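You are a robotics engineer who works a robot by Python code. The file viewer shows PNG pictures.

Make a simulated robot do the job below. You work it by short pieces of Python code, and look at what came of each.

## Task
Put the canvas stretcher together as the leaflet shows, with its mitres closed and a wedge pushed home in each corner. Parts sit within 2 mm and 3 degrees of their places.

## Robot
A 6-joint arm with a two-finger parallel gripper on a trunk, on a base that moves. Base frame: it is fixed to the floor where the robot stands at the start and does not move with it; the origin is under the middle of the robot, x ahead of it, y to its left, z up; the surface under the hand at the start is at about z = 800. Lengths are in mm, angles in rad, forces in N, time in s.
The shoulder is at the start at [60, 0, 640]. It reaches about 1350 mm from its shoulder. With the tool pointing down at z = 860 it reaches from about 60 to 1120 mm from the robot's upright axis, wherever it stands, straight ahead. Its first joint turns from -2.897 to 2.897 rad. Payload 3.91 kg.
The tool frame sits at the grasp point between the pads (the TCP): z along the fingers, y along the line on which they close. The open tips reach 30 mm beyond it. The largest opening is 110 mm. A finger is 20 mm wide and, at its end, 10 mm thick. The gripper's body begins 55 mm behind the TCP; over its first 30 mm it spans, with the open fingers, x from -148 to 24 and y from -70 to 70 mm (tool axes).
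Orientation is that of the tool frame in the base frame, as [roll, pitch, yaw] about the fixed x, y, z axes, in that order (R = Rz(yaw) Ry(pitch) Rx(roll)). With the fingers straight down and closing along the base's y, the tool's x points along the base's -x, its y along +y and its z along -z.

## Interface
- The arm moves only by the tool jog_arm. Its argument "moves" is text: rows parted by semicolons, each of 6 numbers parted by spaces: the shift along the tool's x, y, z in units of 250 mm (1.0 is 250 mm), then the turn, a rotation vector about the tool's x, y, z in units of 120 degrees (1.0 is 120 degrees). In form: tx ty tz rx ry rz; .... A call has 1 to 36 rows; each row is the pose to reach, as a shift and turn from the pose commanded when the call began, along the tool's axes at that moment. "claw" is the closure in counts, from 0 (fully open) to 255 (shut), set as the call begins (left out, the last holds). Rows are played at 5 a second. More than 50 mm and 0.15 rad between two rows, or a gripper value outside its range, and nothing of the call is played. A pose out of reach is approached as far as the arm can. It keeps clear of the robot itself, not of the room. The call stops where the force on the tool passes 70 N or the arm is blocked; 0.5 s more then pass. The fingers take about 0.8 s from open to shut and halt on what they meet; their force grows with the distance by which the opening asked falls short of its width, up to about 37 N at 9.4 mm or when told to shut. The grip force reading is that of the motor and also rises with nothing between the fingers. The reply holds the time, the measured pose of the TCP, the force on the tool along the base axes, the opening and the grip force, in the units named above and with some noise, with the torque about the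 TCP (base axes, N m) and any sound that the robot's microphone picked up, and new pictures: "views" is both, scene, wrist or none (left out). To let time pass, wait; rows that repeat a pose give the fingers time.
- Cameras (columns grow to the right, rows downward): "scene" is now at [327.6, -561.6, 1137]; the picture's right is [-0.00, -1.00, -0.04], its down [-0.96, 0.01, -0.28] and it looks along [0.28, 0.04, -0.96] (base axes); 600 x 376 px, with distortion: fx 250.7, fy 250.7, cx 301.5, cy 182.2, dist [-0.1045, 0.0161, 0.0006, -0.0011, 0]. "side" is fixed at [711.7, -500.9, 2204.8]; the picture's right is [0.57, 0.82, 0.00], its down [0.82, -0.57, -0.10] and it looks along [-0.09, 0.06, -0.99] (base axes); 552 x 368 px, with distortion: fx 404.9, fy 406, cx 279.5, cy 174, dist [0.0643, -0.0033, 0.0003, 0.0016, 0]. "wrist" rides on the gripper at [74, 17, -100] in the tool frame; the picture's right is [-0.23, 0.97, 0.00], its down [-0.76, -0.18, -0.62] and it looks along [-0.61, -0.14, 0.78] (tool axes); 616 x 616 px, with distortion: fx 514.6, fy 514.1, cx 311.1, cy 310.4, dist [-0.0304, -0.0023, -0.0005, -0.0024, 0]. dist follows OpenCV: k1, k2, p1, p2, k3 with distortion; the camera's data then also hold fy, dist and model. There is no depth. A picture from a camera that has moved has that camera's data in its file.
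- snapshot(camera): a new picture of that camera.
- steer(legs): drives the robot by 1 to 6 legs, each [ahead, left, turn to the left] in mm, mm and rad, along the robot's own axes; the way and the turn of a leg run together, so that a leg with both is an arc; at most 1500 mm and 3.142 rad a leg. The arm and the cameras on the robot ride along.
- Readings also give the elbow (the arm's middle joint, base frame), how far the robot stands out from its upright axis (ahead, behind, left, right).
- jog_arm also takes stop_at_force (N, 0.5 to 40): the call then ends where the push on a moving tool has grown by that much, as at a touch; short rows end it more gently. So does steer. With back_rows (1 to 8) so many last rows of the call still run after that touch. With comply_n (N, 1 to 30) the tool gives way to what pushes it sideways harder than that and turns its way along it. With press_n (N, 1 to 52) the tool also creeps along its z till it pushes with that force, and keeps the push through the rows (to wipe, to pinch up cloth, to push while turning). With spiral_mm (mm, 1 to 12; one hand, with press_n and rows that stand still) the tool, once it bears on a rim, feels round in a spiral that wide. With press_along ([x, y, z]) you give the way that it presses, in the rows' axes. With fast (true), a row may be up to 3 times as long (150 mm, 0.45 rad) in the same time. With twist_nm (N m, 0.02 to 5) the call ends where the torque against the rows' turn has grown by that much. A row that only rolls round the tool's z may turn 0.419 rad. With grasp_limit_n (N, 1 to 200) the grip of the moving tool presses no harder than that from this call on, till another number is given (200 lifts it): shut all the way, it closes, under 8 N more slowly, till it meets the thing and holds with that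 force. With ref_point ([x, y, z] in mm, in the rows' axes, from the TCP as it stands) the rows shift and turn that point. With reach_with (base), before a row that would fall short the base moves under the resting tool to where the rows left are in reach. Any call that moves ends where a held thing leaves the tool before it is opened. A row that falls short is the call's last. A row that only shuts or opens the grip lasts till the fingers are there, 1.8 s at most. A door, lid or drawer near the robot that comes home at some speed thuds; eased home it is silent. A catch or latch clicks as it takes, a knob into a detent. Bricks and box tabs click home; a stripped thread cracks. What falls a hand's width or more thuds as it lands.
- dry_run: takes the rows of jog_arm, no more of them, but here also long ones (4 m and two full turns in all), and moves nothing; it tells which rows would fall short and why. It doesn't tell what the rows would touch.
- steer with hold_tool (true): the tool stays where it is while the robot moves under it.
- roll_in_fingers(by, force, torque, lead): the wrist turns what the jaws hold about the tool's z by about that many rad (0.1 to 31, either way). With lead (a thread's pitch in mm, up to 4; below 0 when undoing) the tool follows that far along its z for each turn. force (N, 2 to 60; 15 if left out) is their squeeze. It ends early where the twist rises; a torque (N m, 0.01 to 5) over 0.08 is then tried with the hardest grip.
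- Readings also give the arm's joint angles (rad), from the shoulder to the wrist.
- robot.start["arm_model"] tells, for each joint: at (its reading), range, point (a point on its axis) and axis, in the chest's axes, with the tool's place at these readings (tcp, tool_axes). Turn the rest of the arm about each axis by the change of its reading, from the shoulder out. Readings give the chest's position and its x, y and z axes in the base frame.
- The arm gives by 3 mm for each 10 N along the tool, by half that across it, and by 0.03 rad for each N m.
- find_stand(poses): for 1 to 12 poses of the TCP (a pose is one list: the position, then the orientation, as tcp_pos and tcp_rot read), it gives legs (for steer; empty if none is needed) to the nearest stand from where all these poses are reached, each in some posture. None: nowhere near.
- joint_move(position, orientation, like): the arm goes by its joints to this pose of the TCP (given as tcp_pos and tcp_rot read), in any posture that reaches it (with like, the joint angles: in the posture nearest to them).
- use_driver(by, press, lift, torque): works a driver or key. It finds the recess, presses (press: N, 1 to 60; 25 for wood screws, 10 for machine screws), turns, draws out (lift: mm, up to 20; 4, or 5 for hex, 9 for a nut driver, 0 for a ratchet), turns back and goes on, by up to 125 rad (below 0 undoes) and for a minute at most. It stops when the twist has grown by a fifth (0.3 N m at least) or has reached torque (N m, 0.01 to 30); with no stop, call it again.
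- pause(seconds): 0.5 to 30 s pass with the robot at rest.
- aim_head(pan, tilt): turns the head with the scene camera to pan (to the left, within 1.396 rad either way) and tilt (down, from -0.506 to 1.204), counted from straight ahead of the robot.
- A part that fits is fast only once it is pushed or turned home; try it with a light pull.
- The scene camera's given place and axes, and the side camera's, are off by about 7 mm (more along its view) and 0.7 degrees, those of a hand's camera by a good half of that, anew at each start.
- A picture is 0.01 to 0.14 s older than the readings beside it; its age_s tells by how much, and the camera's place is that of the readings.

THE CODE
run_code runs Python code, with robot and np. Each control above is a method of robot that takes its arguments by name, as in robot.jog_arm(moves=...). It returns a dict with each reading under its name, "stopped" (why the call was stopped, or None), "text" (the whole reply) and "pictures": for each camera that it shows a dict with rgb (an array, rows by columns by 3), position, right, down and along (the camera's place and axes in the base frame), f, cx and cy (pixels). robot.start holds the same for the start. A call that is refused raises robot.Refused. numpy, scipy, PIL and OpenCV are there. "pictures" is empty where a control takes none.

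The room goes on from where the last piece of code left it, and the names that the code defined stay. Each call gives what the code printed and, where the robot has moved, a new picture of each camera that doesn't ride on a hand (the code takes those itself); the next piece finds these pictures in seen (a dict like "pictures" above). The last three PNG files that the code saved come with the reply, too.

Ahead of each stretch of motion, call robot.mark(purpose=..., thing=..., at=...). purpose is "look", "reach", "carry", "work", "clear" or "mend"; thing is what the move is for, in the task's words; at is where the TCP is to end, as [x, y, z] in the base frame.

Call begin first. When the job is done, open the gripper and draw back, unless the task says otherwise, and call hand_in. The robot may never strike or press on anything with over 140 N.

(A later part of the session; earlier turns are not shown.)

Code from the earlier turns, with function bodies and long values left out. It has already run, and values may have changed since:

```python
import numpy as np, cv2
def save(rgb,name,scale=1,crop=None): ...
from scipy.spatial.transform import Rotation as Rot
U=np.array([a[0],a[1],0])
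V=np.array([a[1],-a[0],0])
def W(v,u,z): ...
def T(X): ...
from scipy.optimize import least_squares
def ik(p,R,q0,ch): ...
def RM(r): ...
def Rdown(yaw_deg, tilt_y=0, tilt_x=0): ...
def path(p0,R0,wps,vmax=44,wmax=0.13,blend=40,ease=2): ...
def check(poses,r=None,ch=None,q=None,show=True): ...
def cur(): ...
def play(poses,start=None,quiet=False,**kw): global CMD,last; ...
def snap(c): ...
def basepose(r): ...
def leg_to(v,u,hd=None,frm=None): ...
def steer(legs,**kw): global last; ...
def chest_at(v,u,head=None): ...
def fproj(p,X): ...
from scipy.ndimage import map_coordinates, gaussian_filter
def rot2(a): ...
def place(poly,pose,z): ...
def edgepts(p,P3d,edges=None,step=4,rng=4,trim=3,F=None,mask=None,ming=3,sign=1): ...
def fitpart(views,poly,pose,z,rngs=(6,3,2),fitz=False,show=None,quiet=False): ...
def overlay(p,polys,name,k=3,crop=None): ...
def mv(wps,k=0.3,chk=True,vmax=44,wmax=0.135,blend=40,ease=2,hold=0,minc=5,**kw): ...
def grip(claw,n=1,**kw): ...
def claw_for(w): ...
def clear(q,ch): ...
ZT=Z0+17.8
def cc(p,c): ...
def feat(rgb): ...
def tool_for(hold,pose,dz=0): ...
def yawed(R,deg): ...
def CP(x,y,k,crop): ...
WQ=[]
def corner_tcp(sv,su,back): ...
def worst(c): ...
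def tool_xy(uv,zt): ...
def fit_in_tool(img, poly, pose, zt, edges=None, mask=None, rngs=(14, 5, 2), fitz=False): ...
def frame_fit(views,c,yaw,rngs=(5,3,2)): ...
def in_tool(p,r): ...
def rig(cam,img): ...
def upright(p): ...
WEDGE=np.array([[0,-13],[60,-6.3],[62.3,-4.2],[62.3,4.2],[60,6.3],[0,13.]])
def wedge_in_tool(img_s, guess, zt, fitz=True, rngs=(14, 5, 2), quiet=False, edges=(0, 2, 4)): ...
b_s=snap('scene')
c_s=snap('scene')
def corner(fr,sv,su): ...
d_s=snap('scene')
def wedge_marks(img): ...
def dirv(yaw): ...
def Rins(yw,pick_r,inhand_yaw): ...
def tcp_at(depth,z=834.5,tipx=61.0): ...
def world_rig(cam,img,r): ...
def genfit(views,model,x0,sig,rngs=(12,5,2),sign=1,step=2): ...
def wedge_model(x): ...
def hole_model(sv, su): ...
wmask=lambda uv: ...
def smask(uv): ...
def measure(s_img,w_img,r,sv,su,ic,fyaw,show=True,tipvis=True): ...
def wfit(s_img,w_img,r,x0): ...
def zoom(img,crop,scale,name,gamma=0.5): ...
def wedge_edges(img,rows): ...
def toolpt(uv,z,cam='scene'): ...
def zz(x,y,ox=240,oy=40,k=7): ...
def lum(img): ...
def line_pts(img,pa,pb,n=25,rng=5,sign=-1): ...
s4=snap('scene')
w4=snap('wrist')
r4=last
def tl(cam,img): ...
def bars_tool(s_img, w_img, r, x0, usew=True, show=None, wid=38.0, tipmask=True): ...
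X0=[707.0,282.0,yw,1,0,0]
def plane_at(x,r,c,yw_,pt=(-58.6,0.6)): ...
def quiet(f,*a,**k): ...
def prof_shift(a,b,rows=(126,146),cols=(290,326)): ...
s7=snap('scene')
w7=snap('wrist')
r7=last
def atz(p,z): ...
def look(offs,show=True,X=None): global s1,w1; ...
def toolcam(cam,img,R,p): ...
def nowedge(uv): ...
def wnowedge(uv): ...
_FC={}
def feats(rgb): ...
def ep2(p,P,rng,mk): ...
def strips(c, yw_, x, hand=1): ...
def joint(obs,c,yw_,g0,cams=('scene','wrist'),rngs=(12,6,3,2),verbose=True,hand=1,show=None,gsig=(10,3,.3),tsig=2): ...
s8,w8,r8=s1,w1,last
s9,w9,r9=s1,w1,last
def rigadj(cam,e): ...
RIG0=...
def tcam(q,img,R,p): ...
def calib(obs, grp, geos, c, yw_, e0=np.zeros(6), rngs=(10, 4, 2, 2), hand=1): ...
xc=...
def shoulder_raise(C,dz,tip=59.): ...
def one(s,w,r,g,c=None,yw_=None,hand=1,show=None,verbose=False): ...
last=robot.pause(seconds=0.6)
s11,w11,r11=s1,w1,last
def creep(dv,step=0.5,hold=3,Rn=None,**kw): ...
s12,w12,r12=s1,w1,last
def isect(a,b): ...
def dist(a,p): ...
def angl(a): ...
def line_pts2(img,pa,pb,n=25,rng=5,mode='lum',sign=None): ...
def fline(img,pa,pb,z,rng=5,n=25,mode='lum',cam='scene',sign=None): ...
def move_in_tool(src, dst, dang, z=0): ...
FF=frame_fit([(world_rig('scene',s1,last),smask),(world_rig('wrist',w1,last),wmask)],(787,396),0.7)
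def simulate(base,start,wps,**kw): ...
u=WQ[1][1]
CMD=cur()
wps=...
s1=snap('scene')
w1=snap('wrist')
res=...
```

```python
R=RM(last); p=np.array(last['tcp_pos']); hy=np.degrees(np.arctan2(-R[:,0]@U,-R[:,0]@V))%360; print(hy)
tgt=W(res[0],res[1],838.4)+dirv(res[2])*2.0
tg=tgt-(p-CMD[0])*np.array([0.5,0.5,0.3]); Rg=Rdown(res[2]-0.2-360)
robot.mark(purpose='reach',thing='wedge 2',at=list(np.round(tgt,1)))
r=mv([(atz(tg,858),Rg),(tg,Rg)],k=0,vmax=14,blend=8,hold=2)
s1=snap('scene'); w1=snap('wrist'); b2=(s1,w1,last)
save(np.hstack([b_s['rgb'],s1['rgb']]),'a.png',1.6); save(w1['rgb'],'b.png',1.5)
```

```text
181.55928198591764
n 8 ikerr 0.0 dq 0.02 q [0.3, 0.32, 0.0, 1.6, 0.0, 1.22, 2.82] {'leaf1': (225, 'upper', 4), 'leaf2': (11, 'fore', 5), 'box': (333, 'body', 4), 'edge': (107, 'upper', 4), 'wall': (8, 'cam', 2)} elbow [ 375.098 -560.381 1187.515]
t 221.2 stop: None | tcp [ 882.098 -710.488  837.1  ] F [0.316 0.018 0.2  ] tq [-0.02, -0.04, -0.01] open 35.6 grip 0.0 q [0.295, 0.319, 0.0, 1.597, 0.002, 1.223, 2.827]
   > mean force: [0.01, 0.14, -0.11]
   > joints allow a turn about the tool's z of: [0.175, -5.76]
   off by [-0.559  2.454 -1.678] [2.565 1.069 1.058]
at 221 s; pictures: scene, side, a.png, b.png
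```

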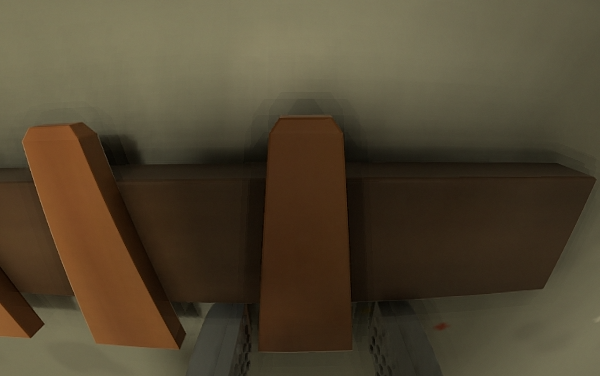

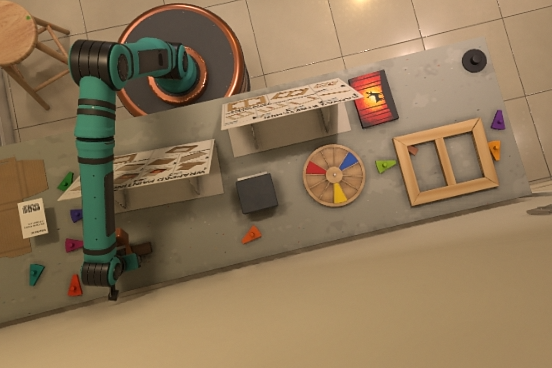

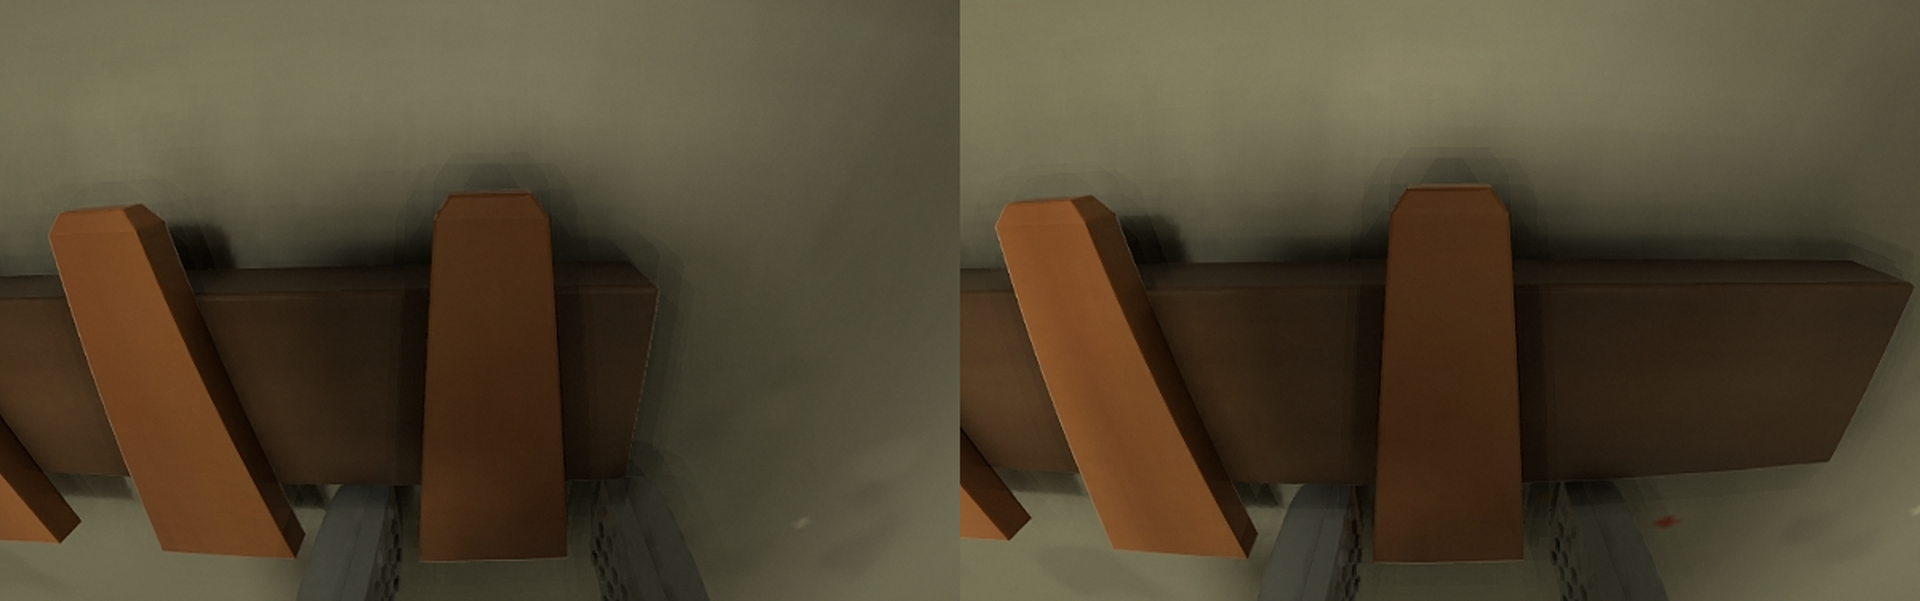

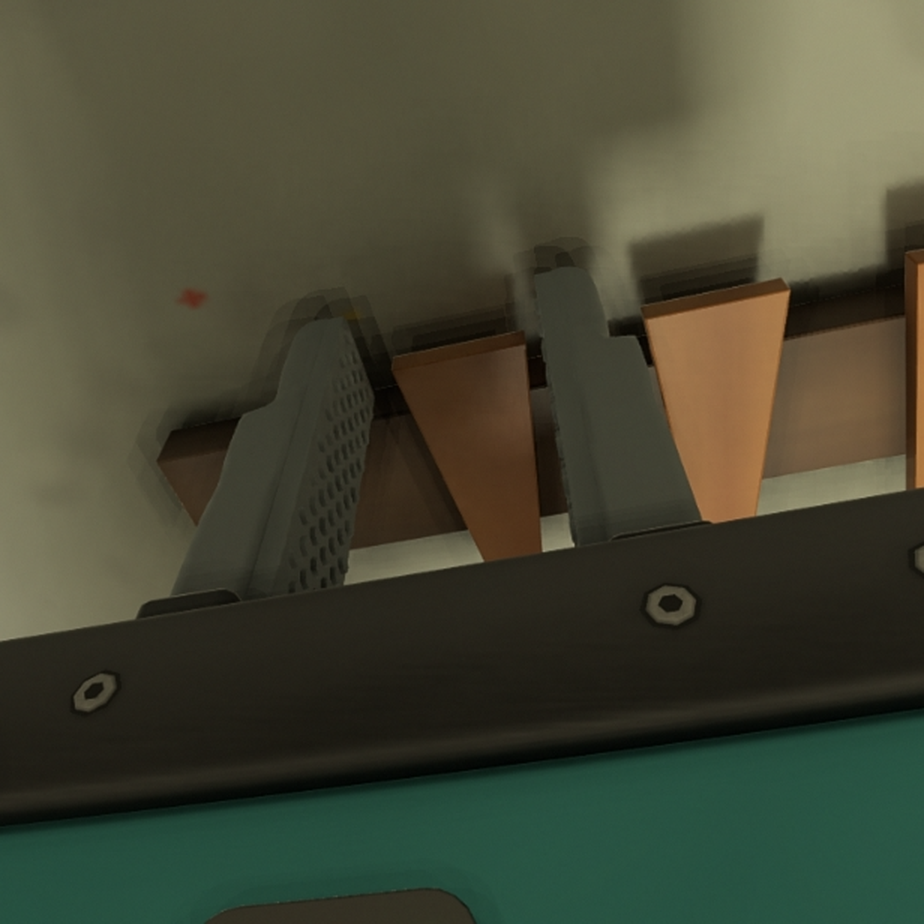

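```python
r=grip(255,n=2)
s1=snap('scene'); w1=snap('wrist'); c2=(s1,w1,last)
assert 23.5<last['opening']<26
robot.mark(purpose='carry',thing='wedge 2',at=list(np.round(W(820,330,850),1)))
p0,Rw=CMD
wps=[(p0+np.array([0,0,25.]),Rw),(p0+np.array([0,0,62.])-V*6,Rw),(W(835,-480,1000),Rdown(-140)),(W(800,-190,1010),Rdown(-100))]
r=mv(wps,k=0.3,blend=30)
s1=snap('scene'); d2=(s1,None,last)
zoom(np.hstack([x_['rgb'][100:376,230:390] for x_ in (b2[0],c2[0],s1,s8)]),(0,0,640,276),3,'a.png',0.6)
```

```text
t 222.0 stop: None | tcp [ 882.078 -711.25   839.3  ] F [ 0.055 -0.409 -0.3  ] tq [0.03, 0.0, -0.01] open 24.3 grip 37.6 q [0.297, 0.319, 0.0, 1.595, 0.003, 1.227, 2.827]
   > mean force: [-0.1, -0.16, -0.01]
   > joints allow a turn about the tool's z of: [0.175, -5.76]
n 16 ikerr 0.0 dq 0.06 q [-0.43, 0.2, 0.0, 1.44, -0.0, 1.49, 2.18] {'leaf1': (125, 'fore', 14), 'leaf2': (17, 'fore', 0), 'box': (92, 'fing', 10), 'edge': (108, 'upper', 0), 'wall': (8, 'cam', 0)} elbow [ 302.995 -423.512 1211.132]
t 226.4 stop: None | tcp [ 802.014 -189.112 1011.7  ] F [ 0.074 -0.186  1.2  ] tq [-0.01, 0.01, 0.0] open 24.3 grip 37.4 q [-0.429, 0.204, 0.0, 1.433, 0.003, 1.496, 2.183]
   > joints allow a turn about the tool's z of: [0.698, -5.061]
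   off by [2.014 0.888 1.7  ] [ 5.806 -1.626 -0.051]
at 226 s; pictures: scene, side, a.png
```

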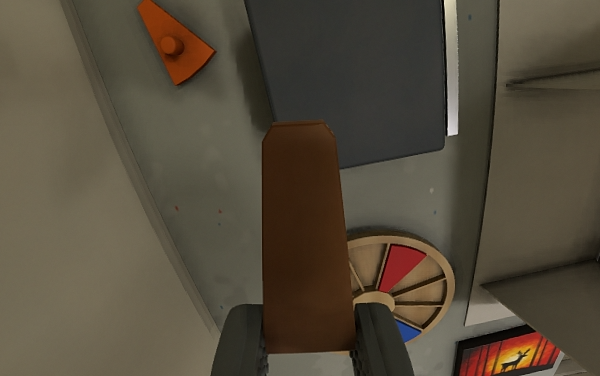

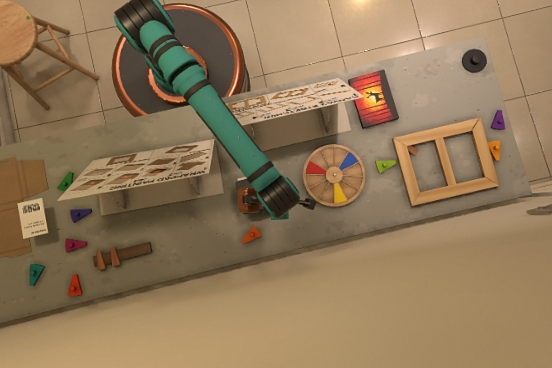

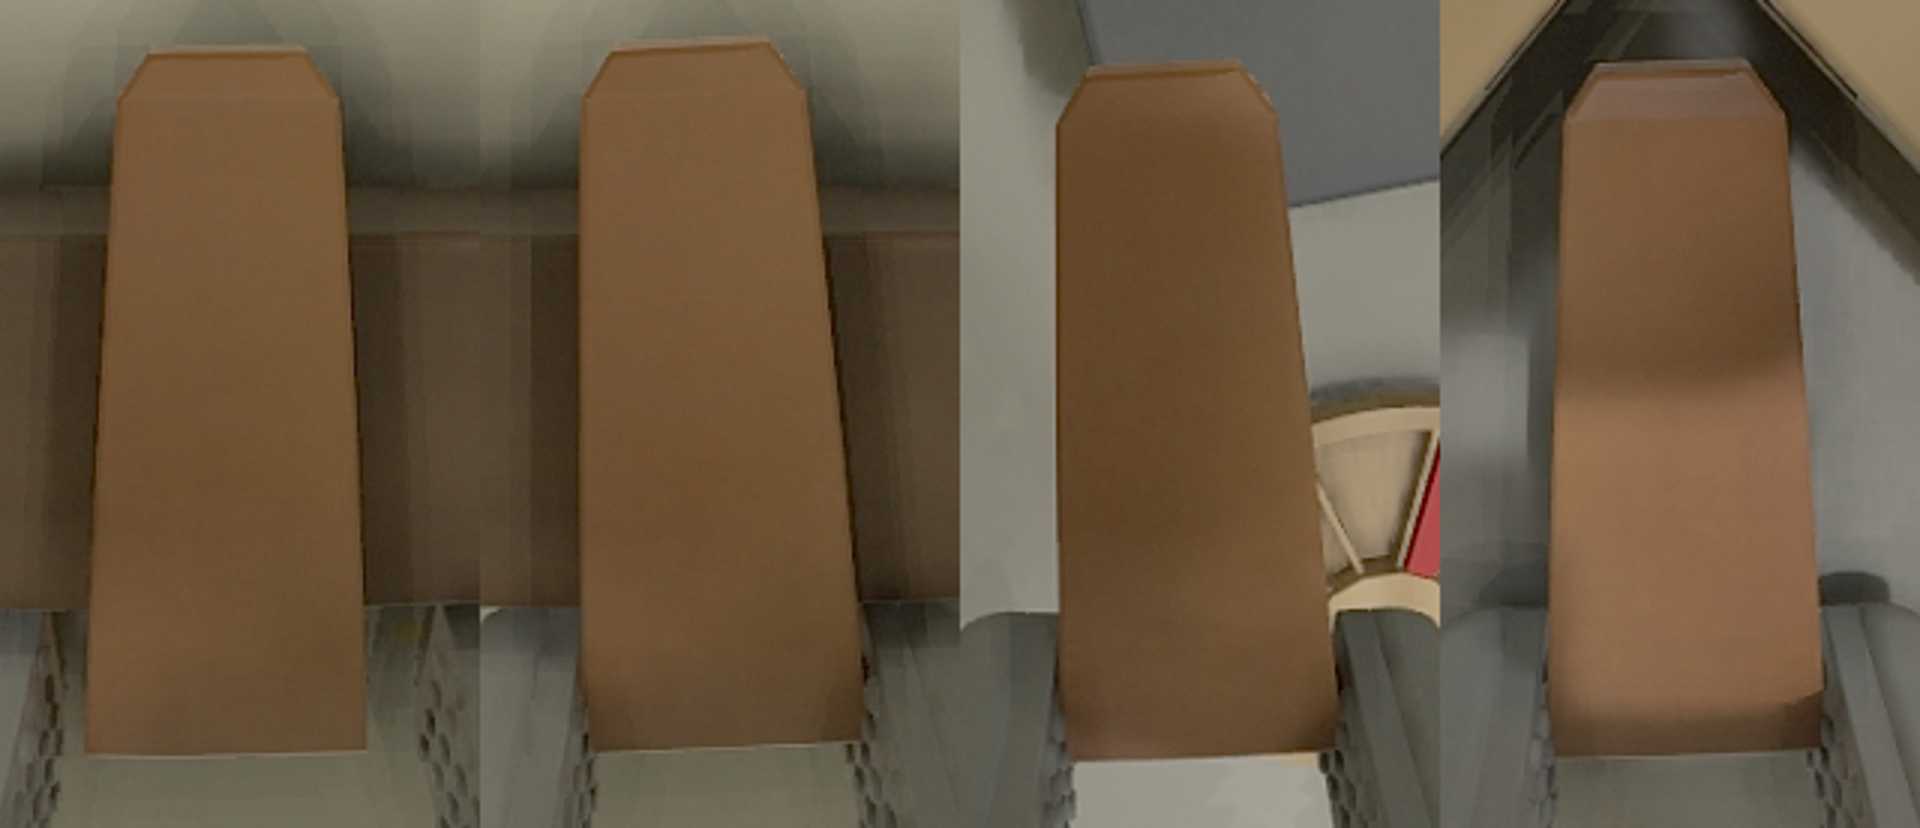

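```python
steer([leg_to(90,10)]); CMD=cur()
print(wedge_in_tool(d2[0],(0,0,2),21.3,fitz=False))
ic,yw=corner(FF,1,-1); ic=np.array([871.8,284.6]); yw=-44.1; D=dirv(yw); Lft=dirv(yw+90)
```

```text
t 229.3 stop: None | tcp [ 801.096  293.346 1012.4  ] F [ 0.26  -0.112 -0.4  ] tq [-0.01, -0.01, -0.03] open 24.3 grip 36.8 q [-0.428, 0.204, 0.0, 1.433, 0.003, 1.496, 2.182]
base [88.842 -5.204  0.   ] head -0.0 [75.9, -35.6, -0.379]
pose [-1.45, -0.02, 2.96] z -21.3 n [[7, 0, 1, 0, 9, 0]] med res 0.20
(array([-1.447, -0.017,  2.96 ]), 21.3)
at 229 s; pictures: scene, side
```

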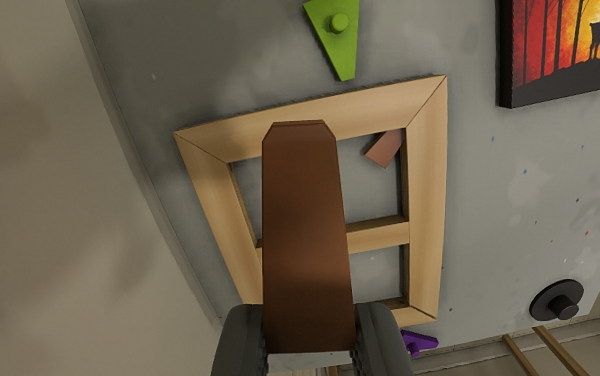

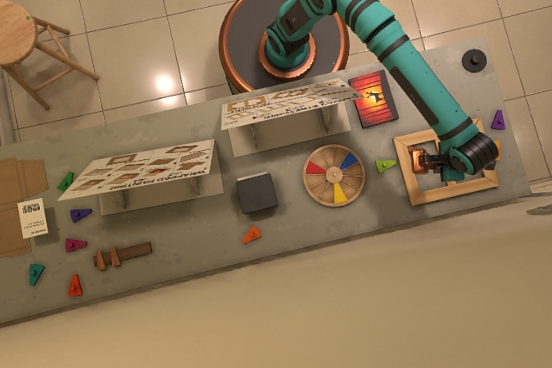

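```python
IHY=2.96
def tcpw(depth,z,lat=0.): return W(ic[0],ic[1],z)+D*(depth-60.2)+Lft*lat
Ri=Rdown(yw-IHY)
robot.mark(purpose='carry',thing='wedge 2',at=list(np.round(tcpw(20,832),1)))
wps=[(tcpw(-22,900),Rdown(yw-IHY-6)),(tcpw(-15,850),Ri)]
check(path(CMD[0],CMD[1],wps+[(tcpw(-7,832),Ri),(tcpw(22,832),Ri)]))
r=mv(wps,k=0,chk=False,hold=2,blend=30)
s1=snap('scene'); w1=snap('wrist'); A2=(s1,w1,last)
GN=[0,0,38,0,0,38,98,0,38]
x,pz,ps=one(s1,w1,last,GN,ic,yw,hand=-1,show=0,verbose=True)
```

```text
n 11 ikerr 0.0 dq 0.12 q [-0.42, 0.33, 0.0, 1.6, 0.0, 1.21, 1.24] {'leaf1': (68, 'fore', 10), 'leaf2': (443, 'upper', 10), 'box': (386, 'head', 0), 'edge': (114, 'upper', 10), 'wall': (22, 'head', 10)} elbow [ 362.553   94.058 1186.095]
t 232.1 stop: None | tcp [818.171 338.115 849.6  ] F [-0.483  0.131 -0.9  ] tq [-0.05, 0.01, 0.01] open 24.3 grip 37.5 q [-0.475, 0.297, 0.0, 1.607, -0.002, 1.23, 1.295]
   > mean force: [-0.05, 0.11, -0.04]
   > joints allow a turn about the tool's z of: [1.571, -4.189]
   off by [ 0.374  1.183 -0.4  ] [ 0.932 -5.406 -0.019]
geom [-3.88  0.77 37.87 -1.41 -0.13 38.22 98.85 -0.27 38.  ]
[[ 0.04 -0.07 -1.41  2.72 -0.98 -0.02]]
0s00:66:-0.01 0s02:16:0.88 0s10:39:-0.12 0s12:25:-0.44 0s20:20:-0.27 0w00:25:0.58 0w02:24:-0.42 0w10:19:-0.26 0w12:17:1.19 0w20:45:0.05
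plane [30.35]
at 232 s; pictures: scene, side, a.png, b.png
```

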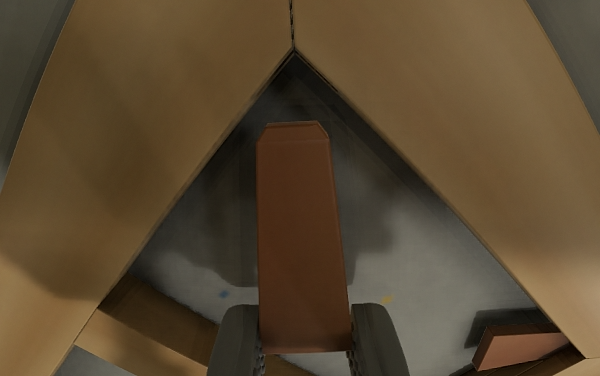

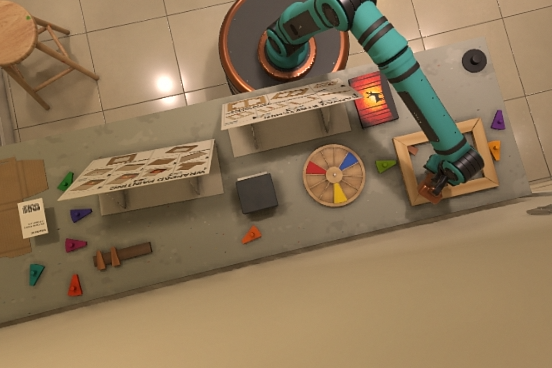

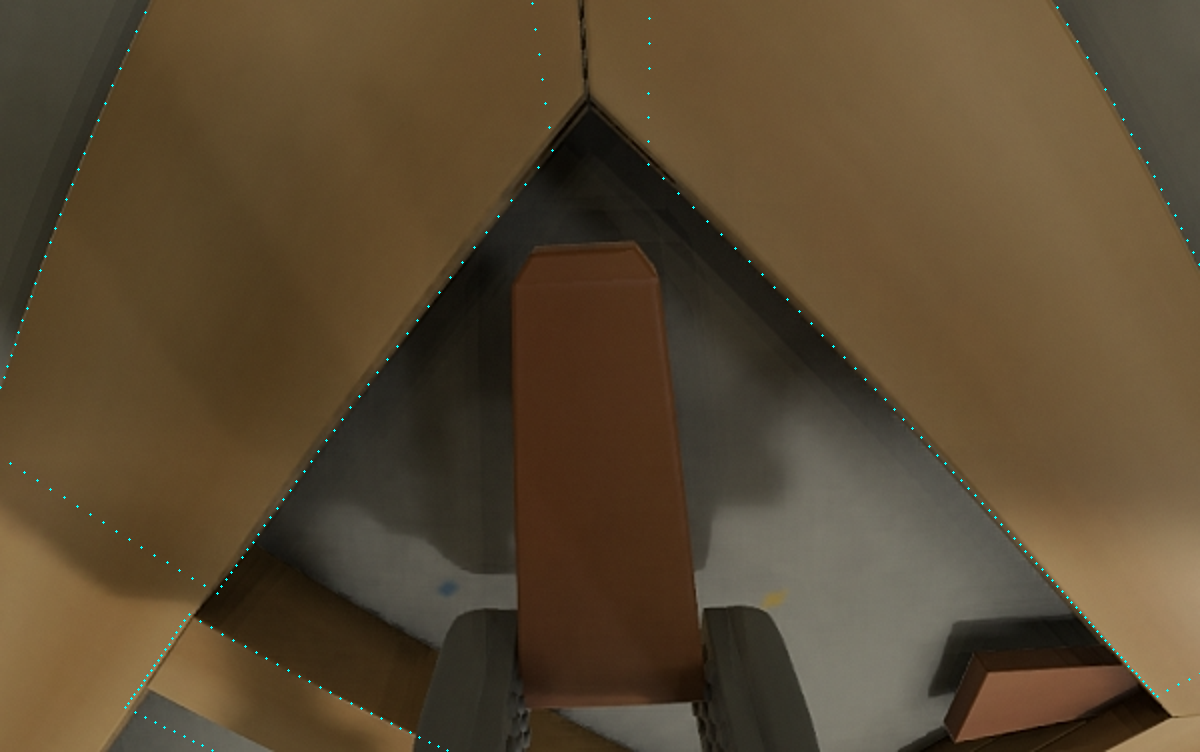

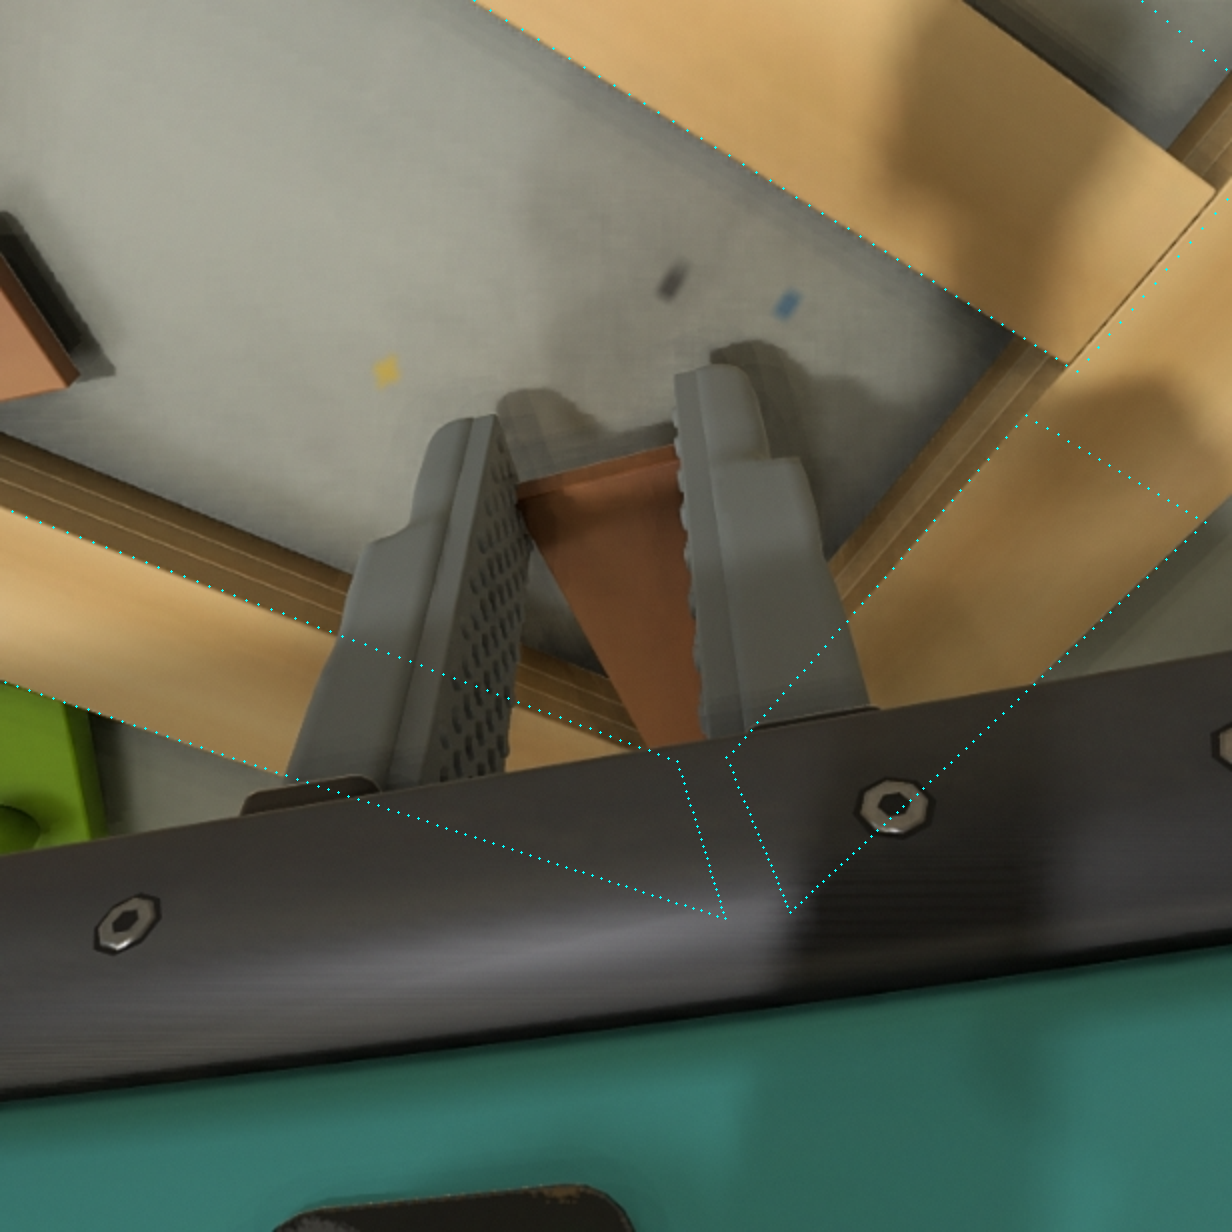

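```python
def edge_first(p,P3d,i,rng,mask,F,ming=2.5,frac=0.22,step=2,trim=2):
    out=[]; c=P3d.mean(0); H,Wd=F.shape
    a,b=P3d[i],P3d[(i+1)%len(P3d)]; L=np.linalg.norm(b-a); d=(b-a)/L
    for t in np.arange(trim,L-trim+1e-6,step):
        X=a+d*t; Xc=X-p['position']
        if Xc@p['along']<15 or np.arccos(Xc@p['along']/np.linalg.norm(Xc))>1.05: continue
        uv=fproj(p,[X,X+d*0.5,X+(c-X)/np.linalg.norm(c-X)*0.5]); tt=uv[1]-uv[0]; tt/=np.linalg.norm(tt); n=np.array([-tt[1],tt[0]])
        if n@(uv[2]-uv[0])>0: n=-n
        if not(rng+2<uv[0,0]<Wd-rng-3 and rng+2<uv[0,1]<H-rng-3) or not mask(uv[0]): continue
        ss=np.arange(-rng-1,rng+1.01,0.25)
        pr=np.mean([map_coordinates(F,[uv[0,1]+ss*n[1]+k*tt[1],uv[0,0]+ss*n[0]+k*tt[0]],order=1) for k in (-3,-2,-1,0,1,2,3)],0)
        g=-(pr[4:]-pr[:-4]); sm=ss[2:-2]; th=max(ming,frac*g.max())
        js=[j for j in range(2,len(g)-2) if g[j]>=th and g[j]>=g[j-1] and g[j]>g[j+1]]
        if not js: continue
        j=js[0]; lo=hi=j
        while lo>0 and 0.6*g[j]<g[lo-1]<=g[lo]: lo-=1
        while hi<len(g)-1 and 0.6*g[j]<g[hi+1]<=g[hi]: hi+=1
        w=g[lo:hi+1]-0.6*g[j]; out.append((i,t/L,uv[0]+n*(w*sm[lo:hi+1]).sum()/w.sum(),n))
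    return out
def feats(rgb):
    k=id(rgb)
    if k not in _FC or len(_FC[k])<4:
        Y=rgb.astype(float)@np.array([0.299,0.587,0.114]); _FC[k]=(rgb,gaussian_filter(np.log(Y+40)*150,0.6),feat(rgb),gaussian_filter(Y,0.5))
    return _FC[k][1:3]
def ylum(rgb): feats(rgb); return _FC[id(rgb)][3]
def ep2(p,P,rng,mk):
    L,F=feats(p['rgb']); return edge_first(p,P,0,rng,mk,ylum(p['rgb']),ming=3.5)+edgepts(p,P,[2],rng=rng,mask=mk,step=2,trim=2,F=F,ming=6)
def nowedge(uv): return not(uv[1]>292 and 195<uv[0]<428) and not(248<uv[0]<366 and uv[1]>112)
_strips=strips
def strips(c,yw_,x,hand=1):
    x=np.array(x,float).copy(); x[8]-=10; return _strips(c,yw_,x,hand)
def rigof(x): return rigadj('scene',x[:6])
xA,pl=calib([A2],[0],[[-3.9,0.3,38,-1.4,0,38,98.5,0,38]],ic,yw,e0=xc[:6],hand=-1,rngs=(10,6,3,2))
def showfit(xx,ob,j=0,ng=1,g=0,hand=1):
    e=xx[6+9*ng+6*j:12+9*ng+6*j]; R=Rot.from_rotvec(e[3:]/1000).as_matrix()@RM(ob[2]); p=np.array(ob[2]['tcp_pos'])+e[:3]; M=strips(ic,yw,xx[6+9*g:15+9*g],hand)
    overlay(tcam(rigof(xx),ob[0],R,p),M,'a.png',3); overlay(tcam(RIG0['wrist'],ob[1],R,p),M,'b.png',2,(0,0,616,420))
showfit(xA,A2,hand=-1)
```

```text
rig [ 0.25 -0.58 -0.13  3.09 -3.08  0.89]
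[[-0.84 -0.05 38.11 -0.78 -0.2  38.08 98.75 -0.24 37.75]]
[[ 0.03  0.06 -0.02  2.06  0.04  0.06]]
0s00:67:-0.06 0s02:18:0.02 0s10:34:0.03 0s12:24:-0.00 0s20:19:0.08 0s22:11:0.14 0w00:25:-0.07 0w02:24:-0.12 0w10:20:-0.03 0w12:17:-0.08 0w20:45:0.02 0w22:21:0.03
plane [31.75] [0.]
at 232 s; pictures: a.png, b.png
```

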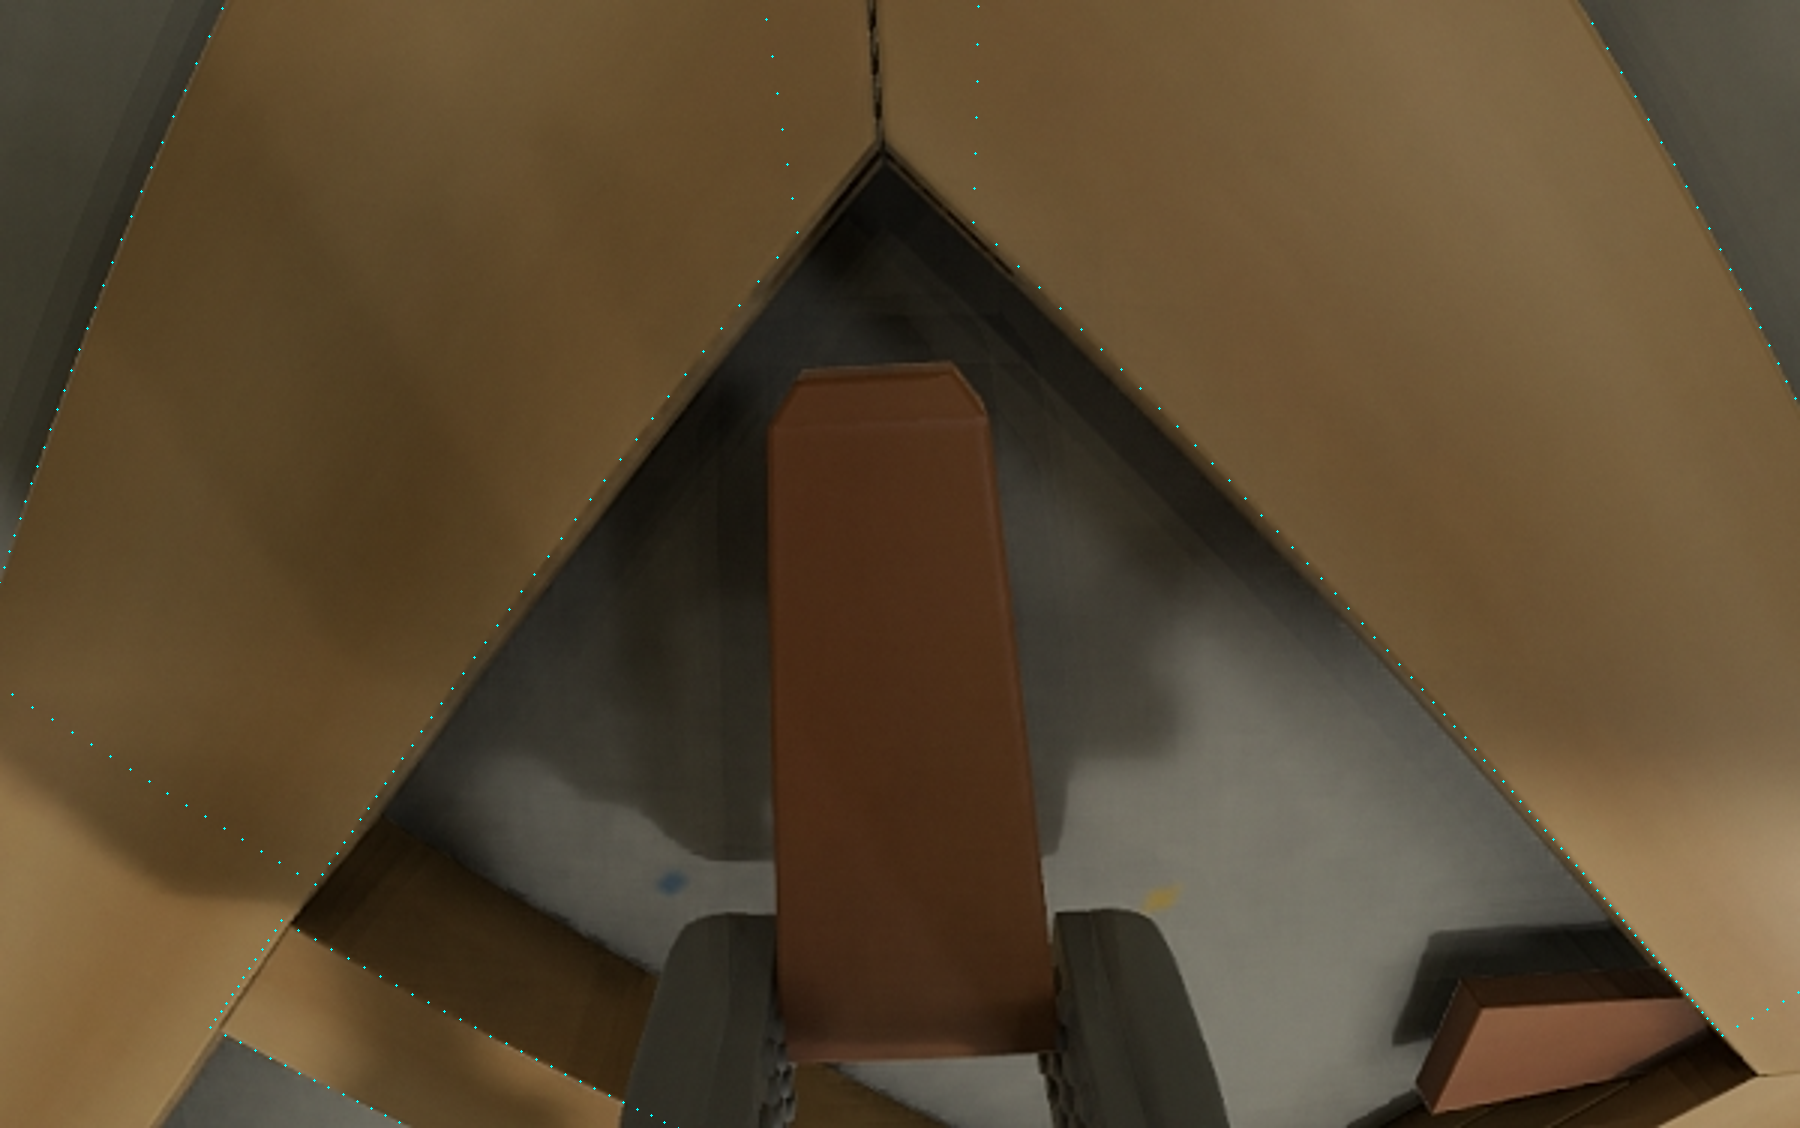

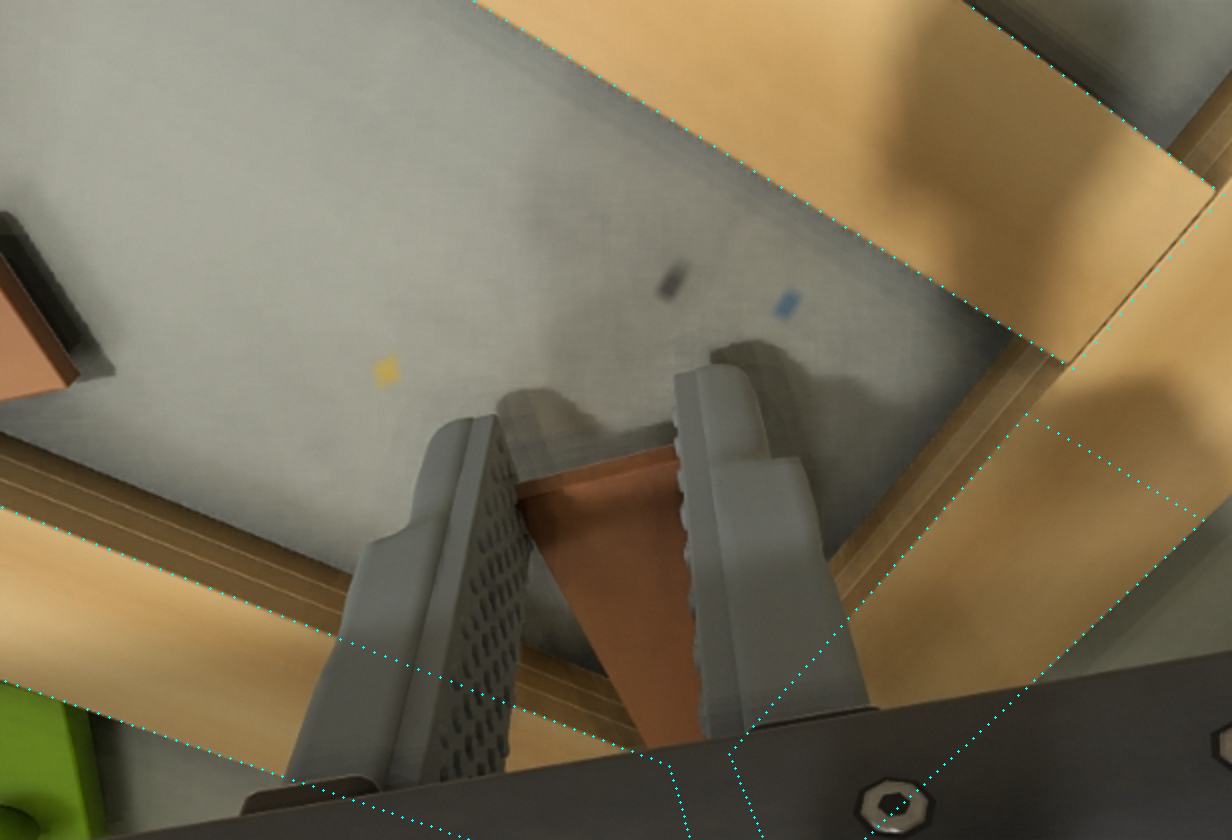

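```python
def cross50(F,c,n,t,rng=6,inside=(-6,-3.5),outside=(3.5,6)):
    # n points outward; half-way crossing between inside and outside level
    for it in range(2):
        ss=np.arange(-rng-2,rng+2.01,0.25); pr=np.mean([map_coordinates(F,[c[1]+ss*n[1]+k*t[1],c[0]+ss*n[0]+k*t[0]],order=1,mode='nearest') for k in (-3,-2,-1,0,1,2,3)],0)
        if it==0:
            g=-(pr[4:]-pr[:-4]); c=c+n*ss[2:-2][np.argmax(g)]
    a=pr[(ss>=inside[0])&(ss<=inside[1])].mean(); b=pr[(ss>=outside[0])&(ss<=outside[1])].mean()
    if a-b<8: return None
    m=abs(ss)<=3; fr=np.clip((pr[m]-b)/(a-b),-0.3,1.3); return c+n*(-3.125+fr.sum()*0.25)
WL,WS,WWR,WWS=61.6,59.3,25.5,12.6
def wedge_pts(x):
    # x: rear x, rear y, yaw (tool deg), z of top at shoulder, z of top at rear
    d=np.array([-np.cos(np.radians(x[2])),np.sin(np.radians(x[2]))]); l=np.array([d[1],-d[0]]); o=np.array(x[:2])
    def P(s,t,dz=0): return np.r_[o+d*s+l*t,x[4]+(x[3]-x[4])*s/WS+dz]
    return dict(L=(P(0,WWR/2),P(WS,WWS/2)),R=(P(0,-WWR/2),P(WS,-WWS/2)),rear=(P(0,7),P(0,-7)),tip=(P(WL,3,4.7),P(WL,-3,4.7)),c=P(30,0),tv=(P(WL,4.45,.7),P(WL,-4.45,.7)),sh=P(WS,0),tc=P(WL,0))
def wedge_fit(img,q,x0=(1.5,0,2,21,21.4),kind='chroma',show=False):
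    q=dict(q); q['rgb']=img['rgb']; a=img['rgb'].astype(float)
    F=gaussian_filter(a[...,0]-a[...,2],0.4) if kind=='chroma' else gaussian_filter(a[...,0]-0.5*(a[...,1]+a[...,2]),0.4)
    x=np.array(x0,float)
    for it in range(3):
        M=wedge_pts(x); E=[]
        for k,ts in (('L',np.linspace(0.42,0.96,24)),('R',np.linspace(0.42,0.96,24)),('rear',np.linspace(0,1,6)),('tip',np.linspace(0,1,6))):
            A,B=M[k]
            for t in ts:
                X=A+(B-A)*t; uv=fproj(q,[X,X+(B-A)*0.01,M['c']]); tt=uv[1]-uv[0]; tt/=np.linalg.norm(tt); n=np.array([-tt[1],tt[0]]); n*=-np.sign(n@(uv[2]-uv[0]))
                p=cross50(F,uv[0],n,tt,rng=9 if it==0 else 4)
                if p is not None: E.append((k,t,p,n))
        def f(x):
            M=wedge_pts(x); X=np.array([M[k][0]+(M[k][1]-M[k][0])*t for k,t,_,_ in E]); return np.r_[((fproj(q,X)-np.array([e[2] for e in E]))*np.array([e[3] for e in E])).sum(1),(x[4]-x[3]-0.3)/1.0*0.3]
        sol=least_squares(f,x,loss='cauchy',f_scale=0.4); x=sol.x
    return x,np.median(abs(sol.fun)),len(E)
for nm,im,q in [(n_,globals()[n_],rigof(xc)) for n_ in ('f_s','s0','s2','s3','s4','s7','s8','s9','s10','s11','s12','s13')]+[('c_s',c_s,rigof(xc)),('d_s',d_s,rigof(xc)),('A2',A2[0],rigof(xA)),('c2',c2[0],rigof(xc)),('d2',d2[0],rigof(xc))]:
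    o=[wedge_fit(im,q,kind=k) for k in ('chroma','c2')]; print(nm,[(np.round(v[0],2).tolist(),round(v[1],2),v[2]) for v in o])
```

```text
f_s [([1.59, 0.0, 1.6, 20.97, 21.51], np.float64(0.23), 60), ([1.6, 0.0, 1.6, 20.94, 21.52], np.float64(0.24), 60)]
s0 [([1.52, 0.0, 1.6, 21.09, 21.42], np.float64(0.2), 60), ([1.53, -0.01, 1.62, 21.06, 21.43], np.float64(0.2), 60)]
s2 [([1.48, -0.0, 1.62, 21.15, 21.4], np.float64(0.22), 57), ([1.5, -0.01, 1.62, 21.11, 21.44], np.float64(0.23), 57)]
s3 [([1.5, -0.01, 1.63, 21.06, 21.41], np.float64(0.22), 59), ([1.51, -0.01, 1.63, 21.05, 21.41], np.float64(0.2), 59)]
s4 [([1.41, 0.13, 1.4, 20.8, 21.38], np.float64(0.12), 55), ([1.42, 0.13, 1.41, 20.8, 21.4], np.float64(0.12), 55)]
s7 [([1.48, 0.05, 1.58, 20.42, 21.41], np.float64(0.17), 58), ([1.5, 0.06, 1.58, 20.45, 21.41], np.float64(0.2), 58)]
s8 [([1.58, -0.02, 1.71, 20.61, 21.41], np.float64(0.22), 60), ([1.6, -0.02, 1.7, 20.57, 21.44], np.float64(0.21), 60)]
s9 [([1.55, -0.02, 1.71, 20.6, 21.41], np.float64(0.18), 60), ([1.57, -0.03, 1.72, 20.59, 21.43], np.float64(0.19), 60)]
s10 [([1.48, -0.01, 1.71, 20.66, 21.36], np.float64(0.22), 59), ([1.5, 0.01, 1.68, 20.63, 21.38], np.float64(0.21), 59)]
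s11 [([1.5, -0.01, 1.71, 20.67, 21.38], np.float64(0.23), 60), ([1.52, -0.01, 1.71, 20.66, 21.4], np.float64(0.2), 60)]
s12 [([1.48, -0.01, 1.73, 20.47, 21.36], np.float64(0.19), 57), ([1.49, 0.0, 1.71, 20.46, 21.37], np.float64(0.19), 57)]
s13 [([1.42, 0.09, 1.63, 19.65, 21.35], np.float64(0.11), 38), ([1.44, 0.1, 1.62, 19.67, 21.36], np.float64(0.13), 39)]
c_s [([0.73, 0.16, 1.43, 21.0, 21.41], np.float64(0.13), 59), ([0.72, 0.16, 1.43, 20.96, 21.43], np.float64(0.15), 60)]
d_s [([1.95, 0.43, 1.28, 21.0, 21.47], np.float64(0.12), 49), ([1.96, 0.45, 1.27, 21.07, 21.47], np.float64(0.11), 49)]
A2 [([0.87, 0.01, 2.58, 20.61, 21.34], np.float64(0.11), 60), ([0.87, 0.01, 2.57, 20.59, 21.35], np.float64(0.13), 60)]
c2 [([0.12, 0.22, 2.63, 20.58, 21.14], np.float64(0.11), 60), ([0.11, 0.21, 2.64, 20.5, 21.17], np.float64(0.11), 60)]
d2 [([1.48, 0.62, 2.57, 20.71, 21.15], np.float64(0.16), 51), ([1.47, 0.63, 2.56, 20.66, 21.16], np.float64(0.14), 51)]
at 232 s; pictures: none, as the robot has not moved
```

```python
xr,plr=quiet(calib,[(s7,w7,r7),(s4,w4,r4),(s9,w9,r9),(s11,w11,r11),(s12,w12,r12)],[0,0,0,1,1],[[4.7,1.4,38,2.1,-0.4,38,97.8,0.1,38],[6.2,1.75,38,3.3,-0.7,38,97.5,0.1,38]],np.array(X0[:2]),-134.35,e0=xc[:6],hand=1); print(np.round(xr[:6],2),np.round(plr,2),[round(wedge_fit(im,rigof(xr))[0][3],2) for im in (s7,s9,s11,s12)])
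def relpose(xx,ob,j,ng,g,hand,wx):
    e=xx[6+9*ng+6*j:12+9*ng+6*j]; R=Rot.from_rotvec(e[3:]/1000).as_matrix()@RM(ob[2]); p=np.array(ob[2]['tcp_pos'])+e[:3]; G=xx[6+9*g:15+9*g]
    ns=[rot2(yw+hand*45+G[1])@np.array([1,0]),rot2(yw-hand*45+G[4])@np.array([1,0])]; off=[G[0],G[3]]
    cn=ic+np.linalg.solve(np.array(ns),off); ydiag=yw+G[1]; dd=rot2(ydiag)@np.array([1,0]); ll=rot2(ydiag)@np.array([0,1])
    M=wedge_pts(wx); w2=lambda q: T(p+R@q)
    tc=w2(M['tc']); rr=w2((M['rear'][0]+M['rear'][1])/2); ax=tc-rr
    tv=[w2(q) for q in M['tv']]; gaps=[min(off[i]-(v_[:2]-ic)@ns[i] for v_ in tv)*1.414 for i in range(2)]
    out=dict(depth=(tc[:2]-cn)@dd,lat=(tc[:2]-cn)@ll,dyaw=(np.degrees(np.arctan2(ax[1],ax[0]))-ydiag+180)%360-180,gap_short=gaps[0],gap_long=gaps[1],dz=w2(M['sh'])[2]-(ZT-DZW),pitch=np.degrees((w2(M['sh'])[2]-rr[2])/WS))
    print({k:round(float(v),2) for k,v in out.items()}); return out
DZW=6.25
wx=wedge_fit(A2[0],rigof(xA))[0]; oA=relpose(xA,A2,0,1,0,-1,wx)
```

```text
[ 0.74  1.    0.02  1.66 -0.15 -2.69] [26.35 30.9  14.83 14.69 14.25] [np.float64(20.57), np.float64(20.74), np.float64(20.81), np.float64(20.62)]
{'depth': -13.89, 'lat': 0.86, 'dyaw': -0.33, 'gap_short': 10.33, 'gap_long': 8.6, 'dz': 17.4, 'pitch': 0.77}
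at 232 s; pictures: none, as the robot has not moved
```

```python
DZW=6.2
p0,Rw=CMD; Rn=yawed(Rw,0.3); p1=p0+D*6.8+np.array([0,0,-16.2])-Lft*0.3
ts=[0.15,0.38,0.6,0.78,0.9,0.96,0.99,1,1,1]
r=play([(p0+(p1-p0)*t,Rn) for t in ts],start=CMD)
s1=snap('scene'); w1=snap('wrist'); B2=(s1,w1,last)
def fingershift(a,b):
    A=ylum(a['rgb'])[300:372,200:425].astype(np.float32); B=ylum(b['rgb'])[300:372,200:425].astype(np.float32)
    ga=np.hypot(*np.gradient(A)); gb=np.hypot(*np.gradient(B)); return np.round(cv2.phaseCorrelate(ga,gb)[0],2)
def assess(obs,x0,hand,grp=None,verbose=False):
    grp=grp or [0]*len(obs); ng=max(grp)+1
    xx,pl=(calib if verbose else lambda *a,**k: quiet(calib,*a,**k))(obs,grp,[x0[6:15]]*ng,ic,yw,e0=x0[:6],hand=hand,rngs=(9,5,3,2))
    wx=wedge_fit(obs[-1][0],rigof(xx))[0]; print('rig',np.round(xx[:6],2),'planes',np.round(pl,2),'wedge',np.round(wx,2),'shift',fingershift(obs[0][0],obs[-1][0]))
    return xx,wx,relpose(xx,obs[-1],len(obs)-1,ng,grp[-1],hand,wx)
xB,wx,oB=assess([A2,B2],xA,-1,verbose=True); showfit(xB,B2,j=1,hand=-1)
```

```text
t 234.2 stop: None | tcp [822.076 332.35  833.   ] F [0.577 0.444 0.8  ] tq [-0.0, 0.03, -0.02] open 24.3 grip 36.6 q [-0.466, 0.305, 0.0, 1.623, -0.002, 1.206, 1.279]
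   > mean force: [-0.36, 0.13, -0.3]
   > joints allow a turn about the tool's z of: [1.745, -4.189]
rig [ 0.33 -0.38 -0.16  3.3  -1.99 -0.78]
[[-0.7   0.1  38.2  -0.94 -0.1  38.04 98.36 -0.19 37.68]]
[[-0.32 -0.25 -0.14  0.63  0.34  0.43]
 [ 0.36  0.26  0.58  1.64  0.03 -0.45]]
0s00:68:0.02 0s02:18:0.03 0s10:35:0.05 0s12:24:0.04 0s20:19:0.13 0s22:12:0.12 0w00:25:-0.03 0w02:24:-0.12 0w10:20:-0.06 0w12:18:-0.05 0w20:45:0.05 0w22:21:-0.07 1s00:51:-0.04 1s10:39:-0.03 1s20:1:-0.35 1w00:22:-0.10 1w02:16:-0.11 1w10:20:0.15 1w12:8:0.01 1w20:41:-0.07 1w22:11:0.10
plane [31.7  15.77] [  0.   -15.93]
rig [ 0.33 -0.38 -0.16  3.3  -1.99 -0.78] planes [31.7  15.77] wedge [ 1.04  0.16  2.61 20.46 21.28] shift [0.53 0.08]
{'depth': -7.26, 'lat': 0.75, 'dyaw': 0.09, 'gap_short': 3.55, 'gap_long': 2.1, 'dz': 1.51, 'pitch': 0.88}
at 234 s; pictures: scene, side, a.png, b.png
```

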